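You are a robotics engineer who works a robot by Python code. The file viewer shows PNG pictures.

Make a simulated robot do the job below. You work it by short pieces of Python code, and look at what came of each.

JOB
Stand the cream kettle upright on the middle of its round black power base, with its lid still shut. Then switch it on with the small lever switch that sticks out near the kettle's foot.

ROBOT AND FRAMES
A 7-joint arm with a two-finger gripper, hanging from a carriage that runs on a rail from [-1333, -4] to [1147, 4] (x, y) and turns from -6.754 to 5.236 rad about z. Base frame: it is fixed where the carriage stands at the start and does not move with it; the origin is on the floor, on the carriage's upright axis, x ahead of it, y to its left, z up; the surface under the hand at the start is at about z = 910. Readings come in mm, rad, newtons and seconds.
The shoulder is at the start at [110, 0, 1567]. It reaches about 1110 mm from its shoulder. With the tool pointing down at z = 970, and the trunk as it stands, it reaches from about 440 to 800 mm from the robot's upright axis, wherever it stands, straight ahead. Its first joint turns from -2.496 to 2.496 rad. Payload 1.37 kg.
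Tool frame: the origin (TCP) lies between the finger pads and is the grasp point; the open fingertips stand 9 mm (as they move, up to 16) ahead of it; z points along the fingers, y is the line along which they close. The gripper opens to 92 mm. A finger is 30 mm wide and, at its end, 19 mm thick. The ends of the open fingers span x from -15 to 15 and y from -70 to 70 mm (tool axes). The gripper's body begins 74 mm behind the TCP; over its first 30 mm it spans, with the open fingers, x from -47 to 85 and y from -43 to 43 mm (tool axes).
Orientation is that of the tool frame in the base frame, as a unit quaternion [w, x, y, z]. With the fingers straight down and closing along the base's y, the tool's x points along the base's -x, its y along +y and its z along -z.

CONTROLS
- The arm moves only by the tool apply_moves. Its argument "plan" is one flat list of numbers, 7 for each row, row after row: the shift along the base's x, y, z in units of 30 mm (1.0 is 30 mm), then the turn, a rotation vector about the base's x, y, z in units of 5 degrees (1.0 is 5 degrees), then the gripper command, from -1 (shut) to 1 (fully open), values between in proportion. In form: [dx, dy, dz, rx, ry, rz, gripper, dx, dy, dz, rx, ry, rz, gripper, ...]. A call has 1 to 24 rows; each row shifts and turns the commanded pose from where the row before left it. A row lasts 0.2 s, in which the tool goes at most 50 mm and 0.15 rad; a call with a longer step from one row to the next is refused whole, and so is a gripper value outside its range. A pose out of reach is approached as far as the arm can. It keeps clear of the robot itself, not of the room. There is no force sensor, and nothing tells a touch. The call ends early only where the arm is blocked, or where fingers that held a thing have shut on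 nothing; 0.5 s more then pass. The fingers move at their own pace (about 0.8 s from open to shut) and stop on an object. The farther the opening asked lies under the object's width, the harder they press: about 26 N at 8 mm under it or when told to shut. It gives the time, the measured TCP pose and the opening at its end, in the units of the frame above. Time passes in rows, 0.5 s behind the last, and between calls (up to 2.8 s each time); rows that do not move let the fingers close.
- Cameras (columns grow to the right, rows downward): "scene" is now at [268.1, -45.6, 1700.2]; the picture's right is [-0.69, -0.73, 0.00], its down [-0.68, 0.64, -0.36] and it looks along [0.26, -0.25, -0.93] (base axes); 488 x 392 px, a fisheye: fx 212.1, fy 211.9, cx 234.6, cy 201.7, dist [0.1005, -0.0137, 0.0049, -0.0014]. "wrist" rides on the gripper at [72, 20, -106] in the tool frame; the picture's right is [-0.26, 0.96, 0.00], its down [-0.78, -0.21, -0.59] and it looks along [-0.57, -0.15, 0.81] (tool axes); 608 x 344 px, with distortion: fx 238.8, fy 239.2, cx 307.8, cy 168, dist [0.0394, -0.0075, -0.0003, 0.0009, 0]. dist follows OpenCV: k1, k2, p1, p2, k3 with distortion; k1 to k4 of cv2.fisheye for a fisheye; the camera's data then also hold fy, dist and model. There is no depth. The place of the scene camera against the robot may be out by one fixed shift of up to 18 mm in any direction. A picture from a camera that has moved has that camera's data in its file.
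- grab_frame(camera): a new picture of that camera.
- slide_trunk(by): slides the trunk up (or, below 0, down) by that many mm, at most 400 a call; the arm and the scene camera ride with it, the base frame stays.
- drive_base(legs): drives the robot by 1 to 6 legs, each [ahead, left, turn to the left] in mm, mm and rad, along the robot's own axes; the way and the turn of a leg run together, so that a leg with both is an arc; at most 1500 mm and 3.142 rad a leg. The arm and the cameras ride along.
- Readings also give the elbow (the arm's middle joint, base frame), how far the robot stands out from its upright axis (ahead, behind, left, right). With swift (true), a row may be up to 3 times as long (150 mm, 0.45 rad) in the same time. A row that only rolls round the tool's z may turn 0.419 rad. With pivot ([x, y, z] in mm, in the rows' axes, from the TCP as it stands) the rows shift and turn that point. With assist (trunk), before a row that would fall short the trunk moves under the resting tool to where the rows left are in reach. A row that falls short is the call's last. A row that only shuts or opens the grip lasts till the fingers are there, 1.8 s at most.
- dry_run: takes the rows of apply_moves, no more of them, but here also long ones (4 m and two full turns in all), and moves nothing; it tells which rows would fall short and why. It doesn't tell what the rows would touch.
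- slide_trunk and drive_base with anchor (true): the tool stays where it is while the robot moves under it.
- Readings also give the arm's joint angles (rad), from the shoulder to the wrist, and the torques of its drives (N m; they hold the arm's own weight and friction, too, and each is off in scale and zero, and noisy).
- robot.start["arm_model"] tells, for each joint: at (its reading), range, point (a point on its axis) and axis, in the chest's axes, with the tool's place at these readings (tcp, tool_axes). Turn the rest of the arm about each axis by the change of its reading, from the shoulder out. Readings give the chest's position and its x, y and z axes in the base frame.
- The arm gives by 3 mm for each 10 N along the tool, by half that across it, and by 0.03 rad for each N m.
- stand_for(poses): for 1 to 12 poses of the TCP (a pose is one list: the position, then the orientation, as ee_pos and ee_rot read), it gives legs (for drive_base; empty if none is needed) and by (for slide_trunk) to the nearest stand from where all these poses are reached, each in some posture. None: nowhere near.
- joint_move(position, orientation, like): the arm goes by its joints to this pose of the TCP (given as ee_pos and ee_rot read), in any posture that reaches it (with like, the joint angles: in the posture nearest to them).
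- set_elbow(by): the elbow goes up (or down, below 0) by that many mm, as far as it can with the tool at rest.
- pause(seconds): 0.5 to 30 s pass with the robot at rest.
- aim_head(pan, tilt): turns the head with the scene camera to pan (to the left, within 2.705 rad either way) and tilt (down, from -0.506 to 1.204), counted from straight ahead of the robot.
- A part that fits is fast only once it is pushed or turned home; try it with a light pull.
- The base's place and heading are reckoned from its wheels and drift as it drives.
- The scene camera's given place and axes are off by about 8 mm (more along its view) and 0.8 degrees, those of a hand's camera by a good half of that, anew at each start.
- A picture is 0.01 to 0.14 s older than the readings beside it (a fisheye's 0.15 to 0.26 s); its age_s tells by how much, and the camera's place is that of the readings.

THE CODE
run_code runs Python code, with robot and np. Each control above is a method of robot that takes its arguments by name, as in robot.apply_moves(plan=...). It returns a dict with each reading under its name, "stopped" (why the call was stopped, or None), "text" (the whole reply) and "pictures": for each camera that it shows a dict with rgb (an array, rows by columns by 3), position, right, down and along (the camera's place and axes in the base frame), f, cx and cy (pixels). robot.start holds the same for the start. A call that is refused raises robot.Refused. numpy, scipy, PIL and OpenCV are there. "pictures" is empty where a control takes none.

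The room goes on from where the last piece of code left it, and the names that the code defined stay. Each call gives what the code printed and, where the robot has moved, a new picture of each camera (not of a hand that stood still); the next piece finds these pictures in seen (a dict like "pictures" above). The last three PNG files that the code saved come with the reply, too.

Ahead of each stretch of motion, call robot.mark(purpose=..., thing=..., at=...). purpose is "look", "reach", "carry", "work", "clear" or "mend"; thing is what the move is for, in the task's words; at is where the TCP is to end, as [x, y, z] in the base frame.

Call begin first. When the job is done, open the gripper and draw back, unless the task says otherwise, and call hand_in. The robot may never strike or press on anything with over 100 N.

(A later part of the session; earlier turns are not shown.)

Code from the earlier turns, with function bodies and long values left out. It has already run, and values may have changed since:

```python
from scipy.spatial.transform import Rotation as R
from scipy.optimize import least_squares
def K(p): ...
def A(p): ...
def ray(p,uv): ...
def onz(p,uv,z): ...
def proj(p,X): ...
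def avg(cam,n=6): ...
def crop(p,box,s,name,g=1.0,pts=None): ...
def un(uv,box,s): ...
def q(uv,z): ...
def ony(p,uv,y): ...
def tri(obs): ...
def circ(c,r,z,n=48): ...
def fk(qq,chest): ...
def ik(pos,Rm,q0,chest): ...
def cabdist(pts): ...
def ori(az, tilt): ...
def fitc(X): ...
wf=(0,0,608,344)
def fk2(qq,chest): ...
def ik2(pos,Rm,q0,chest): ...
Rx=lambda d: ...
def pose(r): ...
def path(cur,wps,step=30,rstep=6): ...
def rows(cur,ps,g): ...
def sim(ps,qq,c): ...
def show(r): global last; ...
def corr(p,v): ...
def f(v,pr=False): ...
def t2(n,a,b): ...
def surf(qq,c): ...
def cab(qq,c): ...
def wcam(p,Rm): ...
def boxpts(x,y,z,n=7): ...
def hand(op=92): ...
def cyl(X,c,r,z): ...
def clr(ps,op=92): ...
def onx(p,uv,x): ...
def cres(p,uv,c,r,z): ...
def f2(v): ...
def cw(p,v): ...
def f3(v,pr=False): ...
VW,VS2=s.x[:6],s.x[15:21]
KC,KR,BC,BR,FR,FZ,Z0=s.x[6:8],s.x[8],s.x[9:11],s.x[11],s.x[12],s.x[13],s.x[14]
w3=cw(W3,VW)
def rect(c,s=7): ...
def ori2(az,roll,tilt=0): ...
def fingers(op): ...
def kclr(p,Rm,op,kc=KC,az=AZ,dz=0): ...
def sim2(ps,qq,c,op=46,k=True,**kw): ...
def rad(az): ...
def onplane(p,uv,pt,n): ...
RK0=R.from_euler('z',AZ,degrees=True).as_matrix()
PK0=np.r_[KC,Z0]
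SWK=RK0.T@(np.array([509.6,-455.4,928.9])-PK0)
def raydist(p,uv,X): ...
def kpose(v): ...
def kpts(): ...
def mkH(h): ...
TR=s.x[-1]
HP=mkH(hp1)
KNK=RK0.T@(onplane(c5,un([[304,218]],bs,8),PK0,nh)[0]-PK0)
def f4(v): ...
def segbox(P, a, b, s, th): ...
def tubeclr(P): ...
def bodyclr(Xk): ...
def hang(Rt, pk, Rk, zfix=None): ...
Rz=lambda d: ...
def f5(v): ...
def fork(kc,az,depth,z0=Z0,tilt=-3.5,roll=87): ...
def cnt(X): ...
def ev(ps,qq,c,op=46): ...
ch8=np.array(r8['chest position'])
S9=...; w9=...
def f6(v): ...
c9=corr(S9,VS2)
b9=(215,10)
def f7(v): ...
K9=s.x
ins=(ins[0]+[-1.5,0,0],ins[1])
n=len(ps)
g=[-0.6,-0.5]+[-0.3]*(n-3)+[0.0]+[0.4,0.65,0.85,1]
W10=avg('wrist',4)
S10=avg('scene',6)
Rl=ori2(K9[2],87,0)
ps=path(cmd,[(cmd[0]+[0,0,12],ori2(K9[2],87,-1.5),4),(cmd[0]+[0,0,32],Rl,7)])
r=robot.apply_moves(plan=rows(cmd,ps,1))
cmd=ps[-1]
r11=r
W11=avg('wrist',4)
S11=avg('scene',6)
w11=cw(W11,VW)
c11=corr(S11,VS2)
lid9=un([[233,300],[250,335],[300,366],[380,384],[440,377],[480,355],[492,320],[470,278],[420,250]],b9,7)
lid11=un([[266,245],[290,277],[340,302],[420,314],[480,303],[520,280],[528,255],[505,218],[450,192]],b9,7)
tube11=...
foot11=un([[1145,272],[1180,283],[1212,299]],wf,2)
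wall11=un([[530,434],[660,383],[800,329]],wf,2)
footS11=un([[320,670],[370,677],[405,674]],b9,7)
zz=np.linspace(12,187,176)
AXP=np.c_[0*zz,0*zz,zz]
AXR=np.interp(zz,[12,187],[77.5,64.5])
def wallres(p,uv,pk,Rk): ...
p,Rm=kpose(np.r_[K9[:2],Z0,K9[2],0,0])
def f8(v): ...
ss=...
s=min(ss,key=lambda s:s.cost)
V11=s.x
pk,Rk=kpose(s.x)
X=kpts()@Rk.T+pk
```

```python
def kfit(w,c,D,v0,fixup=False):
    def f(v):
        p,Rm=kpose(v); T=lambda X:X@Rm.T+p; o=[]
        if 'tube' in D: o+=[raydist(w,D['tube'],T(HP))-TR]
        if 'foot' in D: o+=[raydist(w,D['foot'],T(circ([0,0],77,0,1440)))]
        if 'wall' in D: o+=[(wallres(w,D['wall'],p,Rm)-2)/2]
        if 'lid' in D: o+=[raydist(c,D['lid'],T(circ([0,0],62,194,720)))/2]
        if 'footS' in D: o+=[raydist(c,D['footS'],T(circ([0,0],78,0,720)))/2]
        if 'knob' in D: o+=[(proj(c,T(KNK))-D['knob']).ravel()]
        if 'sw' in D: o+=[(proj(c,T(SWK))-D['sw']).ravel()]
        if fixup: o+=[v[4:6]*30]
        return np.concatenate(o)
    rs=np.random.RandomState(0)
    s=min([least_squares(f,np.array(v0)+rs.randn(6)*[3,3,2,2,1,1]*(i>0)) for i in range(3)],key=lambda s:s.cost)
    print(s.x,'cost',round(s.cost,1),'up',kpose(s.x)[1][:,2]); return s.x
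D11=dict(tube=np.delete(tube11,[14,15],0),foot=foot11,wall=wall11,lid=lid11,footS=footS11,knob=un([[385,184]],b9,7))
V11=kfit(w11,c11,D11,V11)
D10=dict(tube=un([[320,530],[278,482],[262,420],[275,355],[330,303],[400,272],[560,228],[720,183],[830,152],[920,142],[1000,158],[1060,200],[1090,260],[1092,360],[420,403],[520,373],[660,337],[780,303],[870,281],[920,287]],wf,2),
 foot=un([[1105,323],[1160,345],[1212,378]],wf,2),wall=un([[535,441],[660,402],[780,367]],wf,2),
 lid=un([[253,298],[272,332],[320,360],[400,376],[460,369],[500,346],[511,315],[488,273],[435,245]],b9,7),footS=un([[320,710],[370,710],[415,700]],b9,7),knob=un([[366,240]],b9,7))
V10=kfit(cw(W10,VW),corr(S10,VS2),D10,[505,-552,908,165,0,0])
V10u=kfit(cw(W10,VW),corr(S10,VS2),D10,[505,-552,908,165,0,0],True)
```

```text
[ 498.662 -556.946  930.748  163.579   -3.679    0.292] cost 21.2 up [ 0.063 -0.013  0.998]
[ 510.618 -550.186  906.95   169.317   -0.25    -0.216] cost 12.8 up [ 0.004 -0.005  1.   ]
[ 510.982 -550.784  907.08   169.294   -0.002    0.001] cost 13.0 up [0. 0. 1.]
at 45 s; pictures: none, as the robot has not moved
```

```python
pk,Rk=kpose(V11); pk=pk+[0,0,1.4]
HinK=(Rk.T@(cmd[0]-pk),Rk.T@cmd[1])
def hk(c,z,az): return (np.r_[c,z]+Rz(az)@HinK[0],Rz(az)@HinK[1])
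for dz in (80,100):
  c=np.array(r11['chest position'])+[0,0,dz]; st=(cmd[0]+[0,0,dz],cmd[1]); print('--',dz)
  midc=hk([497,-690],995,156)
  qq,t=ev(path(st,[midc],40),r11['joint angles'],c,92); print('mid',t)
  for dx in (290,340):
    c2=c+[dx,0,0]; q2=qq
    for f_ in (.25,.5,.75,1): q2,t=ev([midc],q2,c+[dx*f_,0,0],92)
    print(dx,'drive',t)
    q2,t=ev(path(midc,[hk(BC,960,122),hk(BC,FZ,122)],40,8),q2,c2,92); print(dx,'place',t, hk(BC,FZ,122)[0])
    X=fingers(92)@hk(BC,FZ,122)[1].T+hk(BC,FZ,122)[0]; print('pot',cyl(X,(255,-772),52,995),ev([hk(BC,FZ,122)],q2,c2,92)[1])
```

```text
-- 80
mid err 0 counter 101 cab 223 jug 15 q [ 0.78  0.36 -0.08  0.15 -1.55 -0.42 -0.09]
290 drive err 0 counter 38 cab 222 jug 15 q [ 1.17  0.16 -0.15  0.45 -1.17 -0.31 -0.9 ]
290 place err 0 counter 37 cab 221 jug 15 q [ 1.05  0.34 -0.03  0.13 -1.56 -0.5   0.08] [ 374.681 -736.991 1043.178]
pot 57.33419123085629 err 0 counter 95 cab 287 jug 44 q [ 1.05  0.34 -0.03  0.13 -1.56 -0.5   0.08]
340 drive err 0 counter 33 cab 225 jug 15 q [ 1.25  0.14 -0.14  0.47 -1.02 -0.31 -1.02]
340 place err 0 counter 30 cab 223 jug 15 q [ 1.11  0.3  -0.03  0.19 -1.54 -0.47 -0.03] [ 374.681 -736.991 1043.178]
pot 57.33419123085629 err 0 counter 89 cab 287 jug 44 q [ 1.11  0.3  -0.03  0.19 -1.54 -0.47 -0.03]
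-- 100
mid err 0 counter 118 cab 220 jug 15 q [ 0.77  0.36 -0.08  0.14 -1.56 -0.42 -0.03]
290 drive err 0 counter 49 cab 221 jug 15 q [ 1.17  0.15 -0.14  0.44 -1.18 -0.31 -0.84]
290 place err 0 counter 50 cab 221 jug 15 q [ 1.05  0.35 -0.03  0.11 -1.56 -0.49  0.16] [ 374.681 -736.991 1043.178]
pot 57.33419123085629 err 0 counter 93 cab 283 jug 44 q [ 1.05  0.35 -0.03  0.11 -1.56 -0.49  0.16]
340 drive err 0 counter 42 cab 224 jug 15 q [ 1.24  0.13 -0.12  0.46 -1.04 -0.3  -0.95]
340 place err 0 counter 44 cab 222 jug 15 q [ 1.1   0.31 -0.02  0.17 -1.54 -0.47  0.03] [ 374.681 -736.991 1043.178]
pot 57.33419123085629 err 0 counter 95 cab 287 jug 44 q [ 1.1   0.31 -0.02  0.17 -1.54 -0.47  0.03]
at 45 s; pictures: none, as the robot has not moved
```

```python
robot.mark(purpose='carry',thing='cream kettle',at=hk(BC,FZ,122)[0].round().tolist())
r=robot.slide_trunk(by=100); show(r)
st=(cmd[0]+[0,0,100],cmd[1]); print(pose(r)[0]-st[0],np.degrees(R.from_matrix(pose(r)[1]@st[1].T).as_rotvec()))
midc=hk([518,-682],1005,153)
ps=path(st,[midc],17)
_,t=ev(ps,r['joint angles'],np.array(r['chest position']),92); print(t)
d=robot.dry_run(plan=rows(st,ps,1))['text']; print(d)
if d.startswith('every') and r['stopped'] is None and r['opening']>80:
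    r=robot.apply_moves(plan=rows(st,ps,1)); show(r); cmd=ps[-1]
    print(pose(r)[0]-cmd[0],np.degrees(R.from_matrix(pose(r)[1]@cmd[1].T).as_rotvec()))
    r12=r; W12=avg('wrist',3); S12=avg('scene',6)
    if r['stopped'] is None and r['opening']>80:
        r=robot.drive_base(legs=[[290,0,0]],anchor=True); show(r); r13=r
        print(pose(r)[0]-cmd[0],np.degrees(R.from_matrix(pose(r)[1]@cmd[1].T).as_rotvec()),cnt(surf(r['joint angles'],np.array(r['chest position']))))
        W13=avg('wrist',4); S13=avg('scene',6); b13=(250,50,400,190)
        crop(W13,wf,2,'a.png',0.7); crop(S13,b13,8,'b.png',0.8)
```

```text
t: 47.3
ee_pos: [412.1, -565.5, 1151.9]
ee_rot: [-0.072, 0.057, 0.721, -0.687]
opening: 88.4
joint angles: [0.752, 0.25, -0.223, 0.325, -1.677, -0.405, -0.579]
joint torques: [0.33, 42.9, 0.43, 19.86, -3.67, 5.43, 0.63]
elbow: [311.3, -169.3, 1068.1]
trunk travel left (down, up): [-278.0, 303.0]
robot x, y, heading: [-138.8, 0.3, -0.001]
stands out: [654.0, 141.0, 110.0, 581.0]
chest position: [-140.8, -0.9, 1359.6]
chest axes: [[1.0, -0.0001, -0.0008], [0.0001, 1.0, 0.0007], [0.0008, -0.0007, 1.0]]
head pan, tilt: [-0.757, 1.201]
fk [ 410.611 -566.152 1155.325] cab (244, 248)
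[ 1.825 -1.636 -4.111] [-0.092  1.504  0.29 ]
err 0 counter 122 cab 216 jug 42 q [ 0.73  0.41 -0.08  0.08 -1.58 -0.45  0.08]
every row is in reach
t: 49.3
ee_pos: [423.9, -669.7, 1117.5]
ee_rot: [-0.113, 0.144, 0.707, -0.683]
opening: 88.8
joint angles: [0.723, 0.414, -0.077, 0.066, -1.592, -0.452, 0.093]
joint torques: [0.45, 49.87, 3.34, 23.86, -4.78, -0.44, 0.77]
elbow: [348.9, -276.0, 1144.4]
joints allow a turn about the tool's z of: [2.793, -3.491]
trunk travel left (down, up): [-278.0, 303.0]
robot x, y, heading: [-138.8, 0.3, -0.001]
stands out: [693.0, 141.0, 110.0, 686.0]
chest position: [-140.9, -0.6, 1359.7]
chest axes: [[1.0, 0.0, -0.0009], [0.0, 1.0, 0.001], [0.0009, -0.001, 1.0]]
head pan, tilt: [-0.757, 1.201]
fk [ 425.495 -670.452 1120.983] cab (222, 258)
[ 1.257 -0.121 -5.631] [0.051 1.667 0.286]
t: 56.1
ee_pos: [420.1, -673.5, 1119.3]
ee_rot: [-0.116, 0.147, 0.707, -0.682]
opening: 88.5
joint angles: [1.072, 0.164, -0.112, 0.426, -1.288, -0.34, -0.754]
joint torques: [-0.34, 40.52, 3.95, 24.28, -2.47, 7.47, 0.72]
elbow: [451.6, -253.3, 1012.3]
trunk travel left (down, up): [-279.0, 302.0]
robot x, y, heading: [150.9, 0.4, -0.001]
stands out: [428.0, 140.0, 106.0, 689.0]
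chest position: [147.9, 2.0, 1361.3]
chest axes: [[1.0, -0.0047, -0.0005], [0.0047, 1.0, 0.0009], [0.0005, -0.0009, 1.0]]
head pan, tilt: [-0.757, 1.201]
fk [ 423.895 -670.299 1117.955] cab (219, 259)
[-2.543 -3.921 -3.831] [ 0.149  1.658 -0.204] 53.52900640113717
at 56 s; pictures: scene, wrist, a.png, b.png
```

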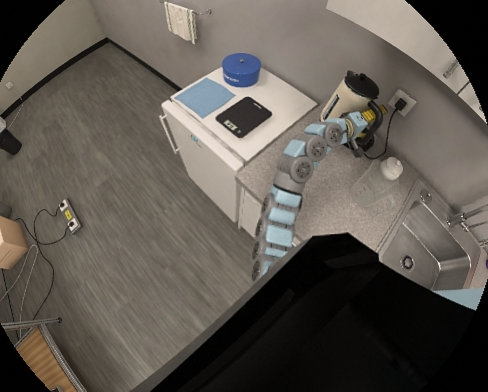

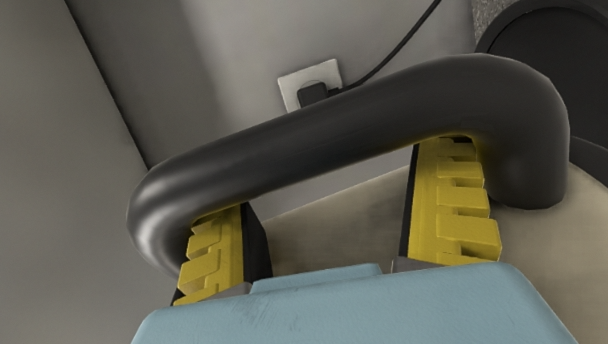

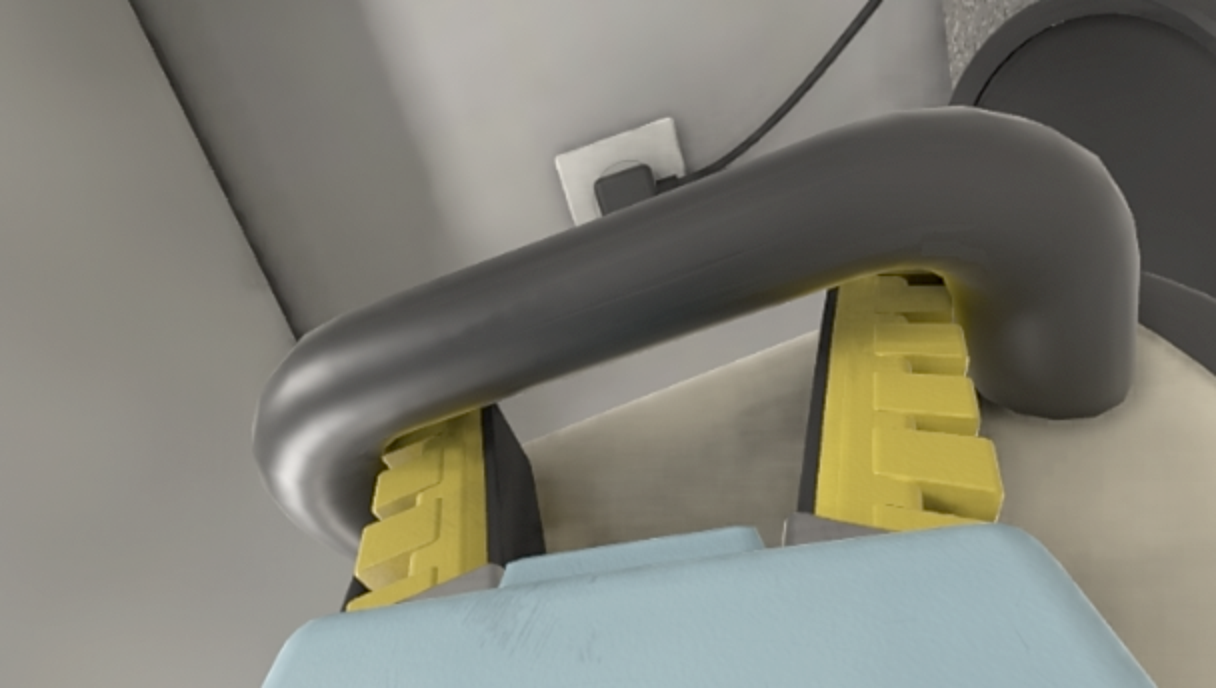

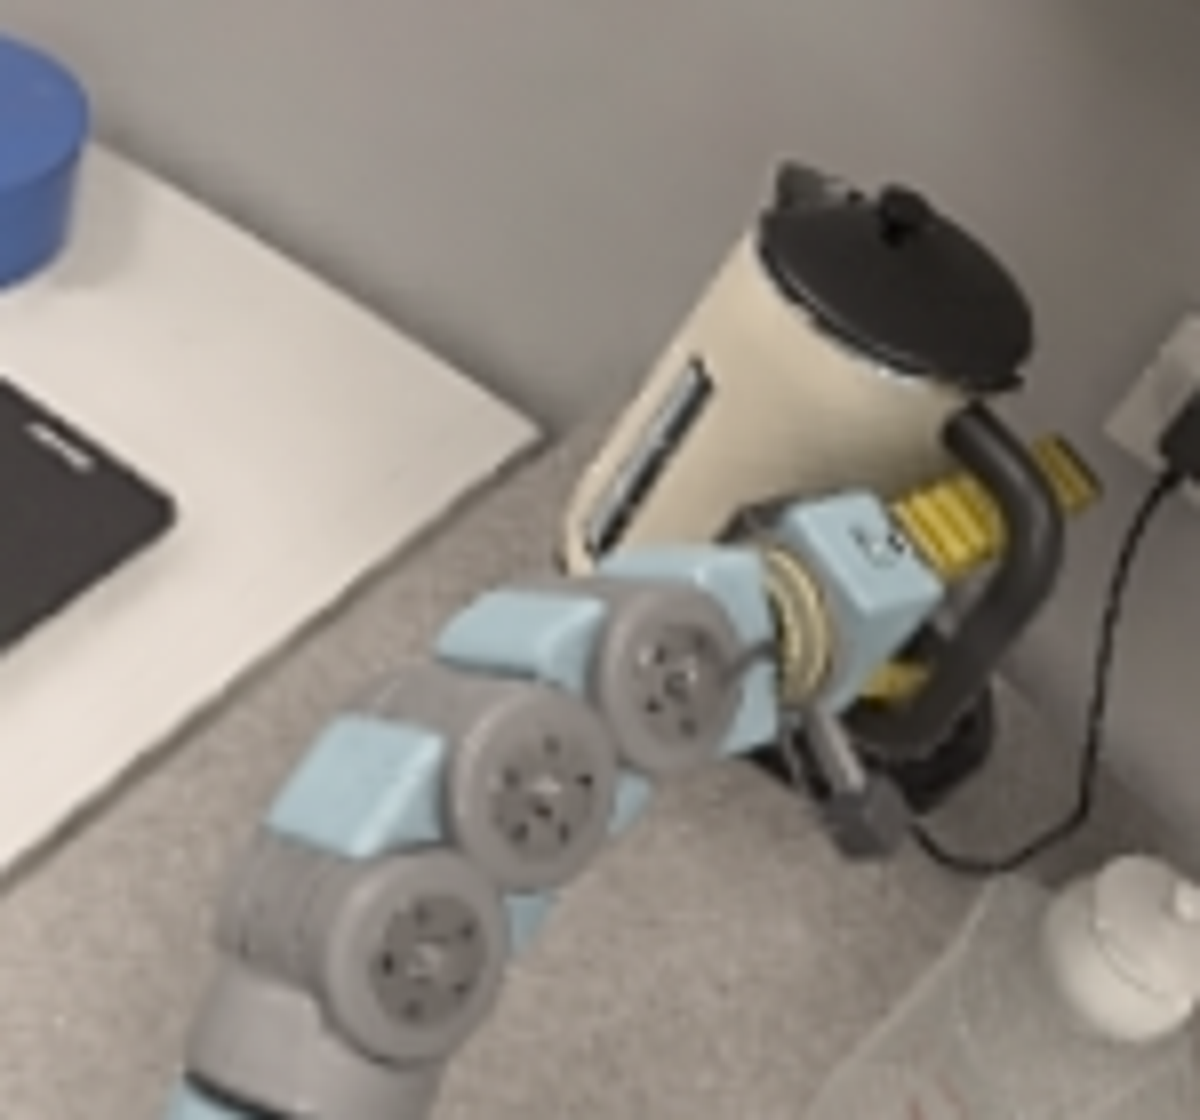

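```python
p11,R11=pose(r11); pk,Rk=kpose(V11)
# kettle in the wrist camera's frame
KinC=(A(w11).T@(pk-w11['position']),A(w11).T@Rk)
def know(w): return w['position']+A(w)@KinC[0],A(w)@KinC[1]
w13=cw(W13,VW); c13=corr(S13,VS2); w12=cw(W12,VW)
for w in (w12,w13):
    pk,Rk=know(w); print(pk,R.from_matrix(Rk).as_euler('ZYX',degrees=True))
bw=(460,0,608,190)
B=np.vstack([circ(BC,FR,FZ,90),circ(BC,BR+1,Z0+24,90),circ(BC,BR,Z0,90)])
crop(w13,bw,6,'a.png',0.5,np.vstack([B,circ([0,0],77,0,90)@Rk.T+pk]))
crop(w12,bw,6,'c.png',0.5,B)
crop(c13,(300,55,430,185),8,'b.png',0.7,np.vstack([B[180::2],kpts()@Rk.T+pk]))
```

```text
[ 518.228 -683.239 1002.602] [153.101  -0.086   0.527]
[ 513.882 -685.727 1003.856] [152.425  -0.126   0.255]
at 56 s; pictures: a.png, c.png, b.png
```

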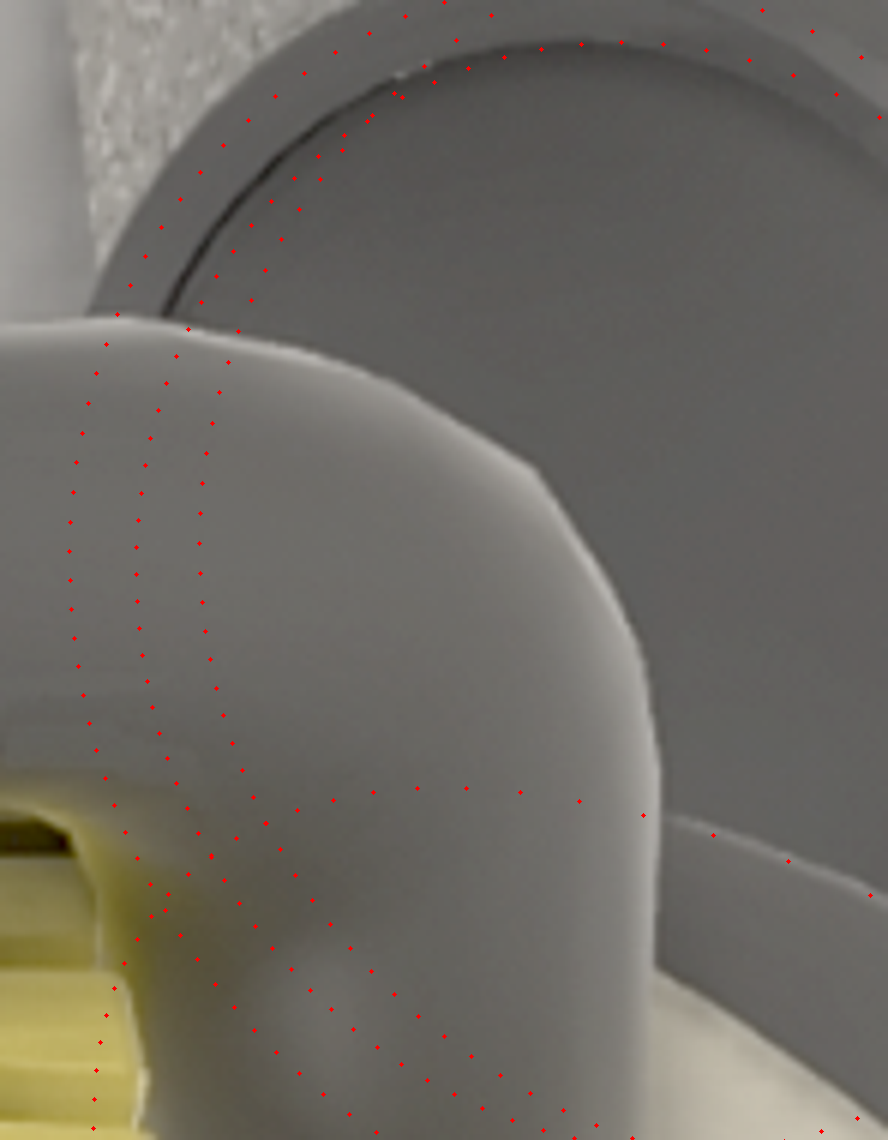

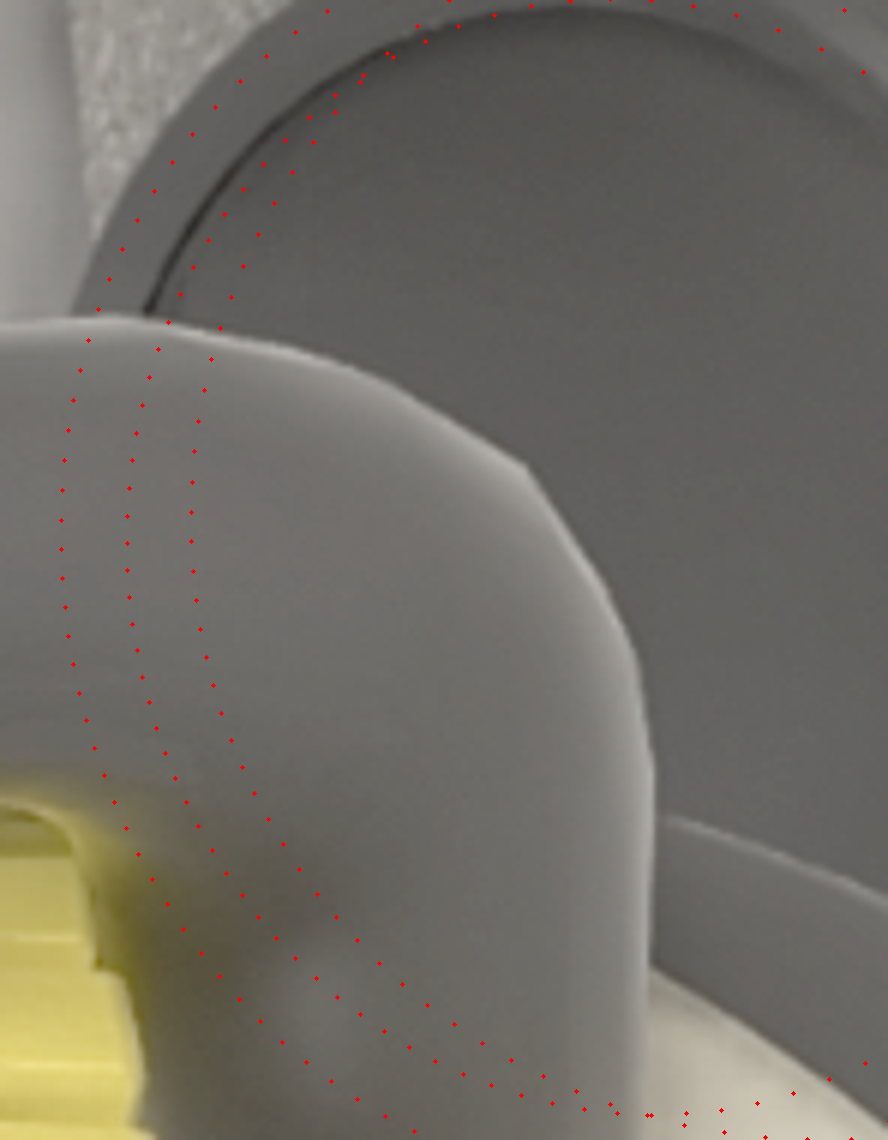

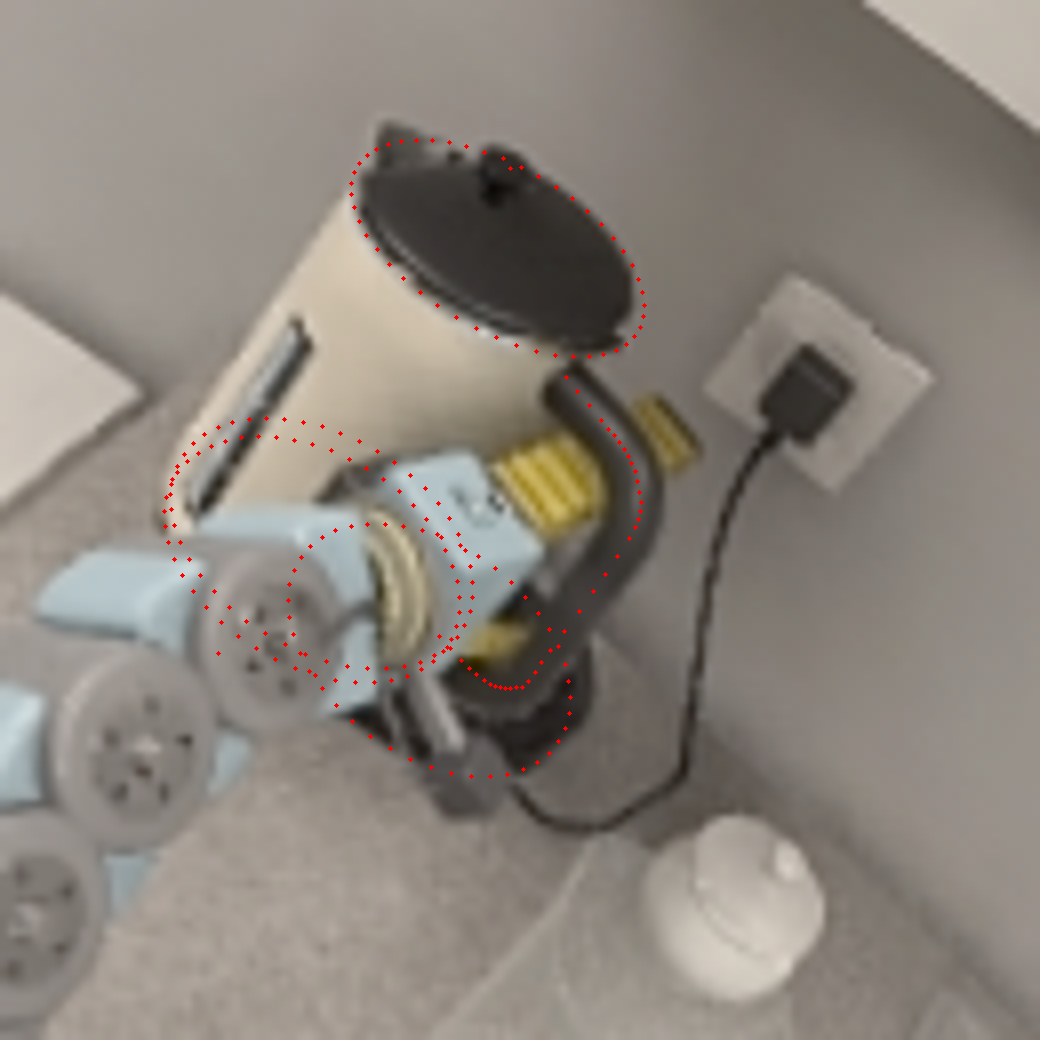

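```python
fl13=un([[168,312],[215,232],[275,163],[340,110],[400,76],[480,50],[570,40],[660,47]],bw,6)
for z in (925,929): print(fitc(onz(w13,fl13,z)),least_squares(lambda v:cres(w13,fl13,v,78.5,z),BC).x)
bS13=un([[340,717],[385,748],[520,777],[560,755]],(300,55),8); print(least_squares(lambda v:cres(c13,bS13,v,BR+1,Z0),BC).x)
pk,Rk=know(w13); cur=pose(r13)
HinK=(Rk.T@(cur[0]-pk),Rk.T@cur[1])
BT=np.array([451,-799.])
ps=path(cur,[hk([490,-755],985,133)+(18,),hk(BT,955,122)+(15,),hk(BT,943,122)+(6,)],rstep=4)
ch13=np.array(r13['chest position'])
_,t=ev(ps,r13['joint angles'],ch13,92); print(t,len(ps))
print(robot.dry_run(plan=rows(cur,ps,1))['text'])
```

```text
(array([ 447.821, -802.962,   79.598]), np.float64(0.1371727820398121)) [ 446.645 -803.099]
(array([ 446.556, -797.426,   77.858]), np.float64(0.13417558762569115)) [ 447.242 -797.346]
[ 447.307 -795.305]
err 0 counter 55 cab 216 jug 39 q [ 1.03  0.35 -0.02  0.11 -1.55 -0.49  0.11] 11
every row is in reach
at 56 s; pictures: scene, wrist
```

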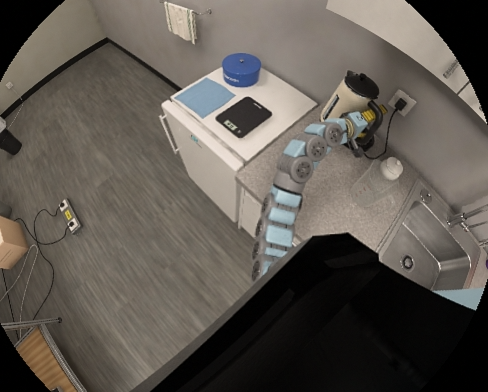

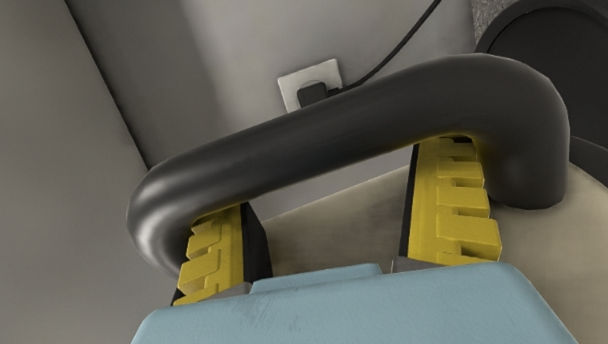

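```python
BT=np.array([447.3,-797.5])
ps=path(cur,[hk([488,-755],985,133)+(18,),hk(BT,957,122)+(15,),hk(BT,946,122)+(6,)],rstep=4)
robot.mark(purpose='carry',thing='cream kettle',at=hk(BT,927,122)[0].round().tolist())
r=robot.apply_moves(plan=rows(cur,ps,1)); show(r); cmd=ps[-1]; r14=r
print(pose(r)[0]-cmd[0],np.degrees(R.from_matrix(pose(r)[1]@cmd[1].T).as_rotvec()))
W14=avg('wrist',6); S14=avg('scene',8); w14=cw(W14,VW); c14=corr(S14,VS2)
pk,Rk=know(w14); print(pk,R.from_matrix(Rk).as_euler('ZYX',degrees=True))
b14=(305,65,425,185)
crop(W14,wf,2,'a.png',0.6); crop(S14,b14,9,'b.png',0.6)
B=np.vstack([circ(BT,BR+1,Z0+26,90),circ(BT,BR,Z0+1,90)])
crop(w14,(380,0,608,260),4,'c.png',0.5,np.vstack([B,circ([0,0],77,0,90)@Rk.T+pk]))
```

```text
t: 58.8
ee_pos: [370.9, -736.3, 1059.3]
ee_rot: [-0.299, 0.319, 0.645, -0.627]
opening: 88.8
joint angles: [0.939, 0.344, 0.04, 0.122, -1.501, -0.485, 0.065]
joint torques: [0.48, 44.89, 6.92, 22.31, -4.97, -0.29, 0.67]
elbow: [493.2, -368.9, 1079.7]
joints allow a turn about the tool's z of: [2.793, -3.665]
trunk travel left (down, up): [-279.0, 302.0]
robot x, y, heading: [150.9, 0.4, -0.001]
stands out: [477.0, 140.0, 109.0, 756.0]
chest position: [148.0, 2.2, 1361.3]
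chest axes: [[1.0, -0.0047, -0.0004], [0.0047, 1.0, 0.001], [0.0004, -0.001, 1.0]]
head pan, tilt: [-0.757, 1.201]
fk [ 376.453 -736.195 1059.696] cab (275, 328)
[-1.167  3.219 -1.814] [0.7   1.412 0.064]
[ 444.942 -794.856  941.137] [122.096  -1.184   0.868]
at 59 s; pictures: scene, wrist, a.png, b.png, c.png
```

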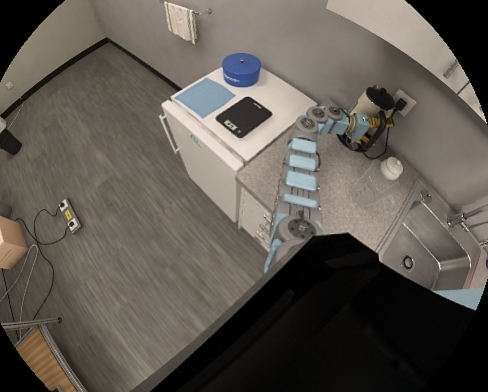

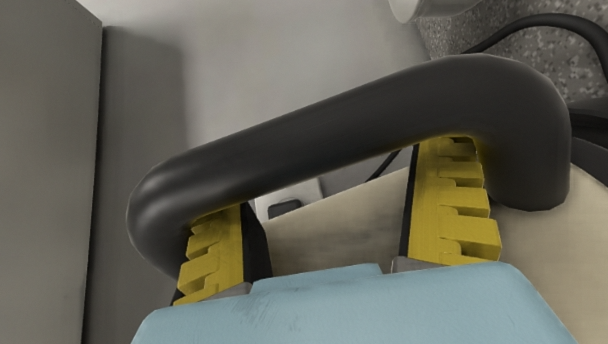

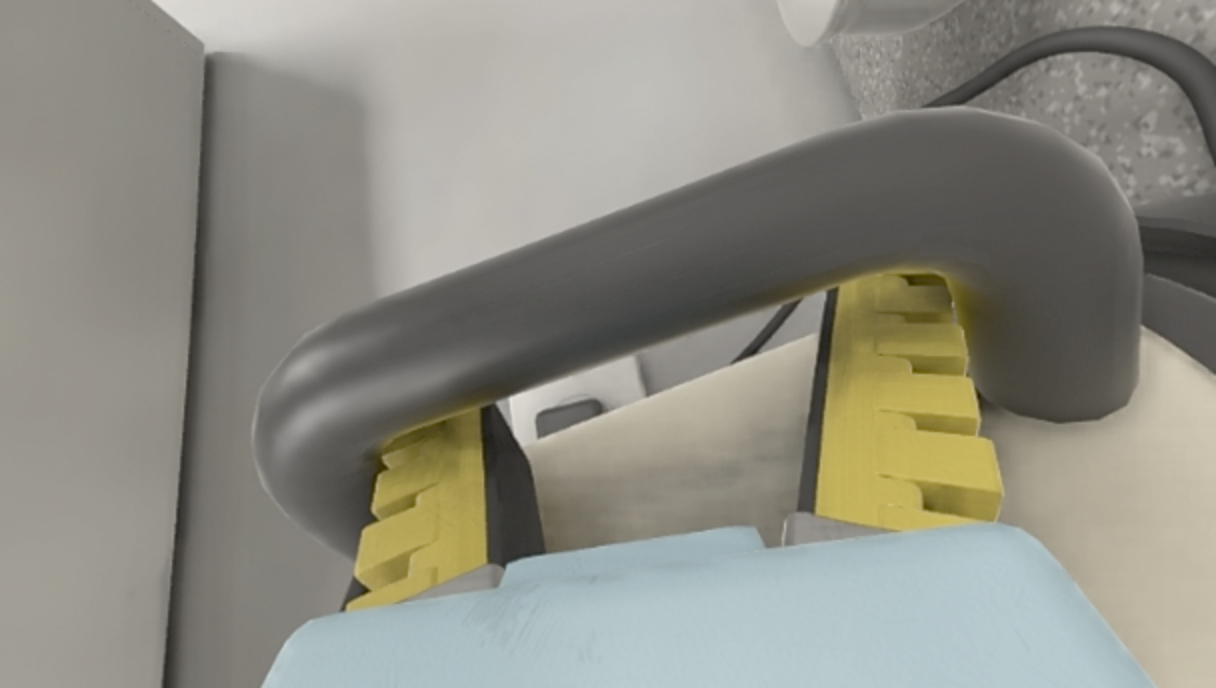

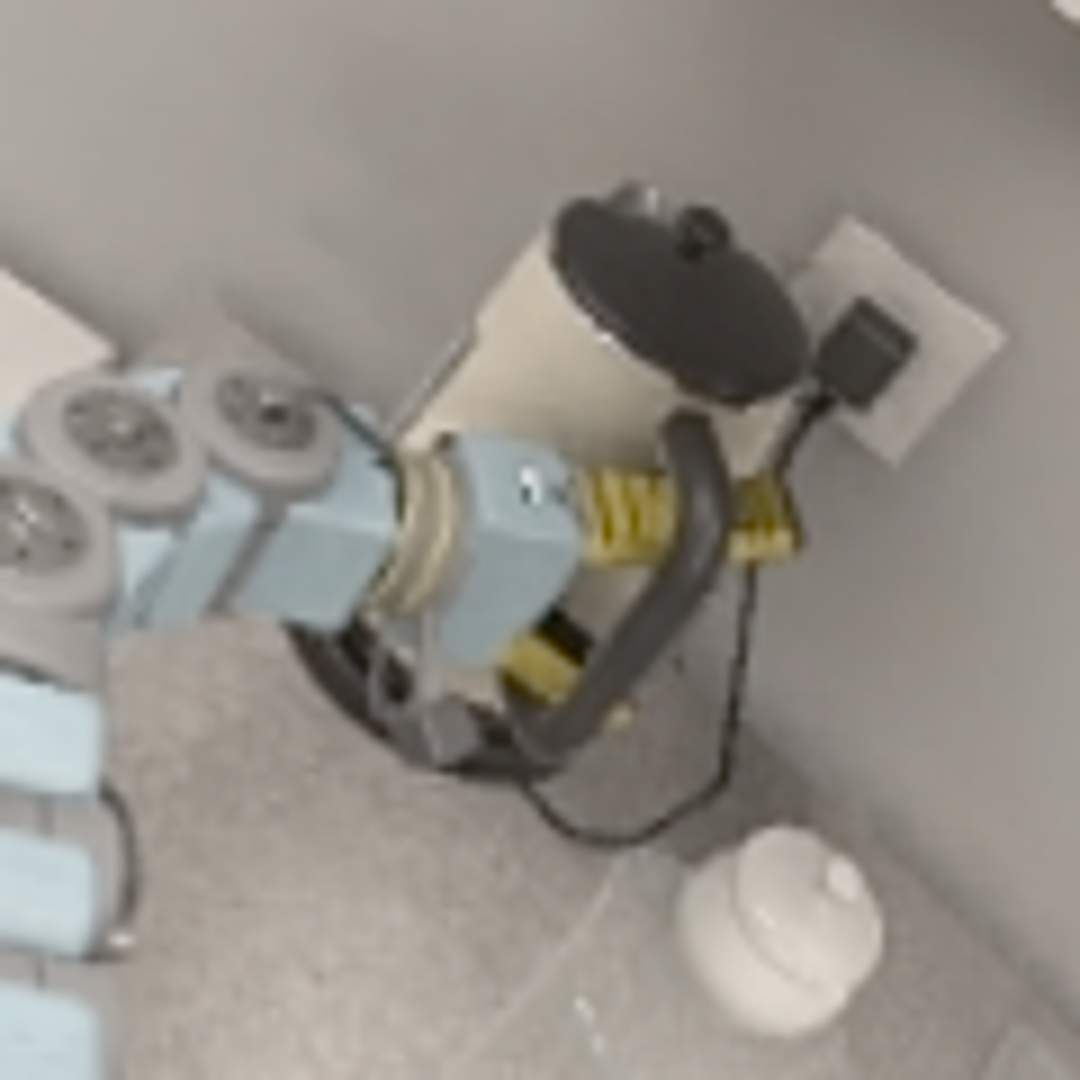

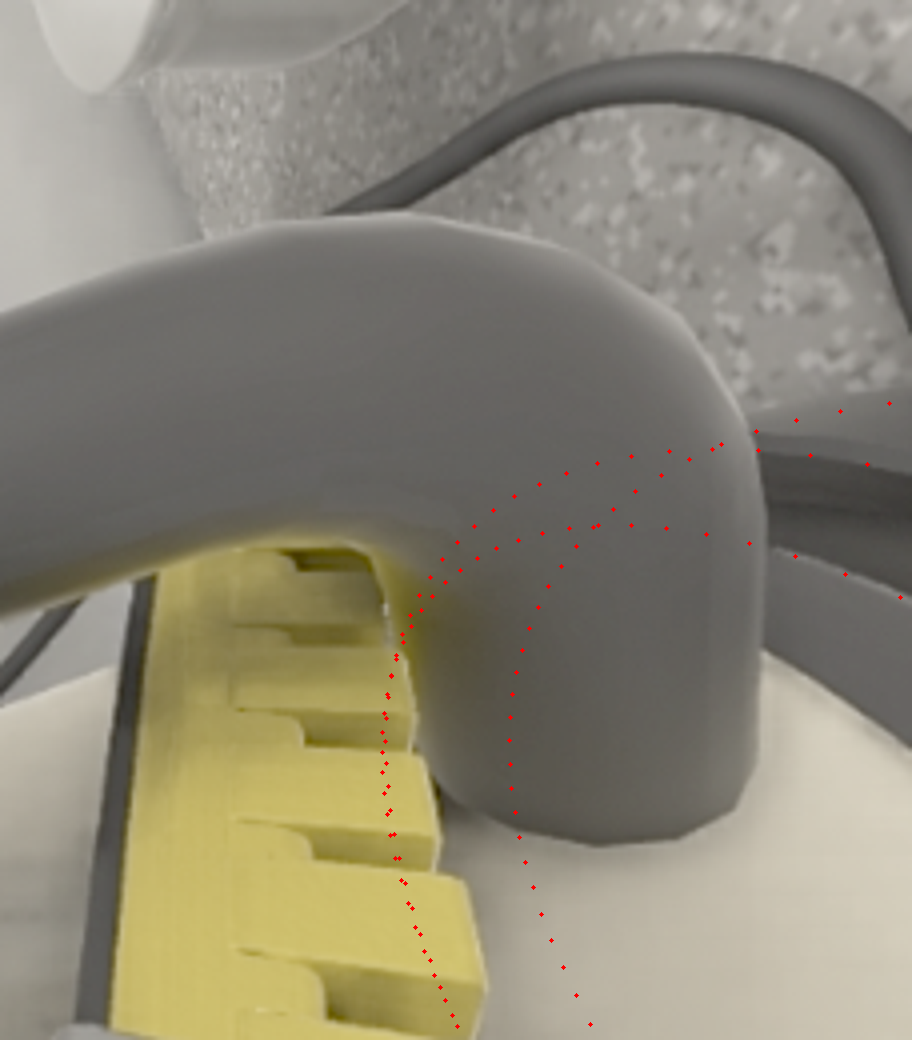

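```python
D14=dict(D11); D14.pop('footS'); D14['lid']=un([[553,232],[570,280],[620,337],[690,385],[750,403],[797,385],[810,350],[790,300],[585,198]],b14,9); D14['knob']=un([[704,230]],b14,9)
V14=kfit(w14,c14,D14,[445,-795,941,122,-1,0])
bS14=un([[287,630],[305,672],[345,718],[395,755],[460,779],[505,782],[550,775]],b14,9); s=least_squares(lambda v:cres(c14,bS14,v,BR+1,Z0),BC); print(s.x,s.fun)
bW14=un([[760,413],[830,398],[900,388]],(380,0),4); print(cres(w14,bW14,BT,BR,Z0+1),onz(w14,bW14,Z0+1))
pk,Rk=know(w14)
crop(c14,b14,9,'b.png',0.6,np.vstack([B[::2],kpts()@Rk.T+pk]))
```

```text
[ 448.382 -789.856  940.414  123.391   -2.315   -0.489] cost 19.3 up [ 0.015 -0.038  0.999]
[ 451.054 -797.17 ] [-1.215  0.672  0.489  0.724 -0.413 -1.219  0.602]
[2.524 2.033 1.889] [[ 359.936 -777.492  909.496]
 [ 363.2   -767.965  909.496]
 [ 366.603 -759.984  909.496]]
at 59 s; pictures: b.png
```

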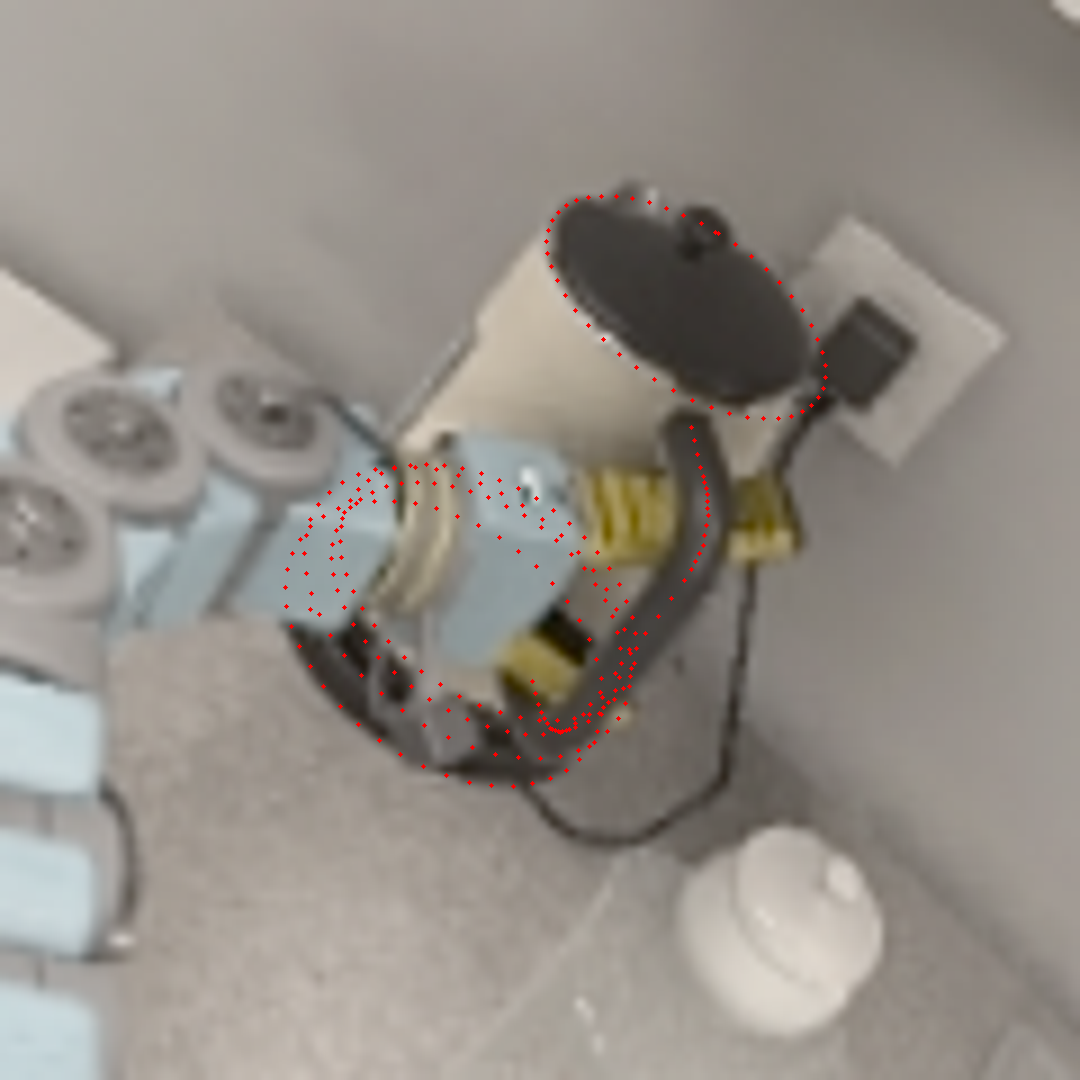

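```python
ps=path(cmd,[(cmd[0]+[1,-2.5,-6],cmd[1],4),(cmd[0]+[1,-2.5,-17],cmd[1],3)])
r=robot.apply_moves(plan=rows(cmd,ps,1)); show(r); cmd=ps[-1]; r15=r
print(pose(r)[0]-cmd[0],np.degrees(R.from_matrix(pose(r)[1]@cmd[1].T).as_rotvec()))
W15=avg('wrist',6); S15=avg('scene',8); w15=cw(W15,VW); c15=corr(S15,VS2)
pk,Rk=know(w15); print(pk,R.from_matrix(Rk).as_euler('ZYX',degrees=True))
crop(W15,wf,2,'a.png',0.6); crop(S15,b14,9,'b.png',0.6)
crop(w15,(380,0,608,260),4,'c.png',0.5,np.vstack([B,circ([0,0],77,0,90)@Rk.T+pk]))
```

```text
t: 60.4
ee_pos: [373.8, -740.1, 1042.6]
ee_rot: [-0.297, 0.321, 0.644, -0.628]
opening: 88.8
joint angles: [0.939, 0.358, 0.04, 0.089, -1.515, -0.483, 0.161]
joint torques: [0.23, 43.91, 6.41, 20.4, -4.81, -1.23, 0.6]
elbow: [497.3, -372.3, 1088.1]
joints allow a turn about the tool's z of: [2.793, -3.665]
trunk travel left (down, up): [-279.0, 302.0]
robot x, y, heading: [150.9, 0.4, -0.001]
stands out: [481.0, 140.0, 109.0, 759.0]
chest position: [148.0, 2.1, 1361.3]
chest axes: [[1.0, -0.0047, -0.0004], [0.0047, 1.0, 0.001], [0.0004, -0.001, 1.0]]
head pan, tilt: [-0.757, 1.201]
fk [ 377.494 -739.389 1044.527] cab (284, 328)
[ 0.733  1.919 -1.514] [0.413 1.192 0.056]
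[ 446.921 -797.685  923.392] [122.12   -1.036   0.888]
at 60 s; pictures: scene, wrist, a.png, b.png, c.png
```

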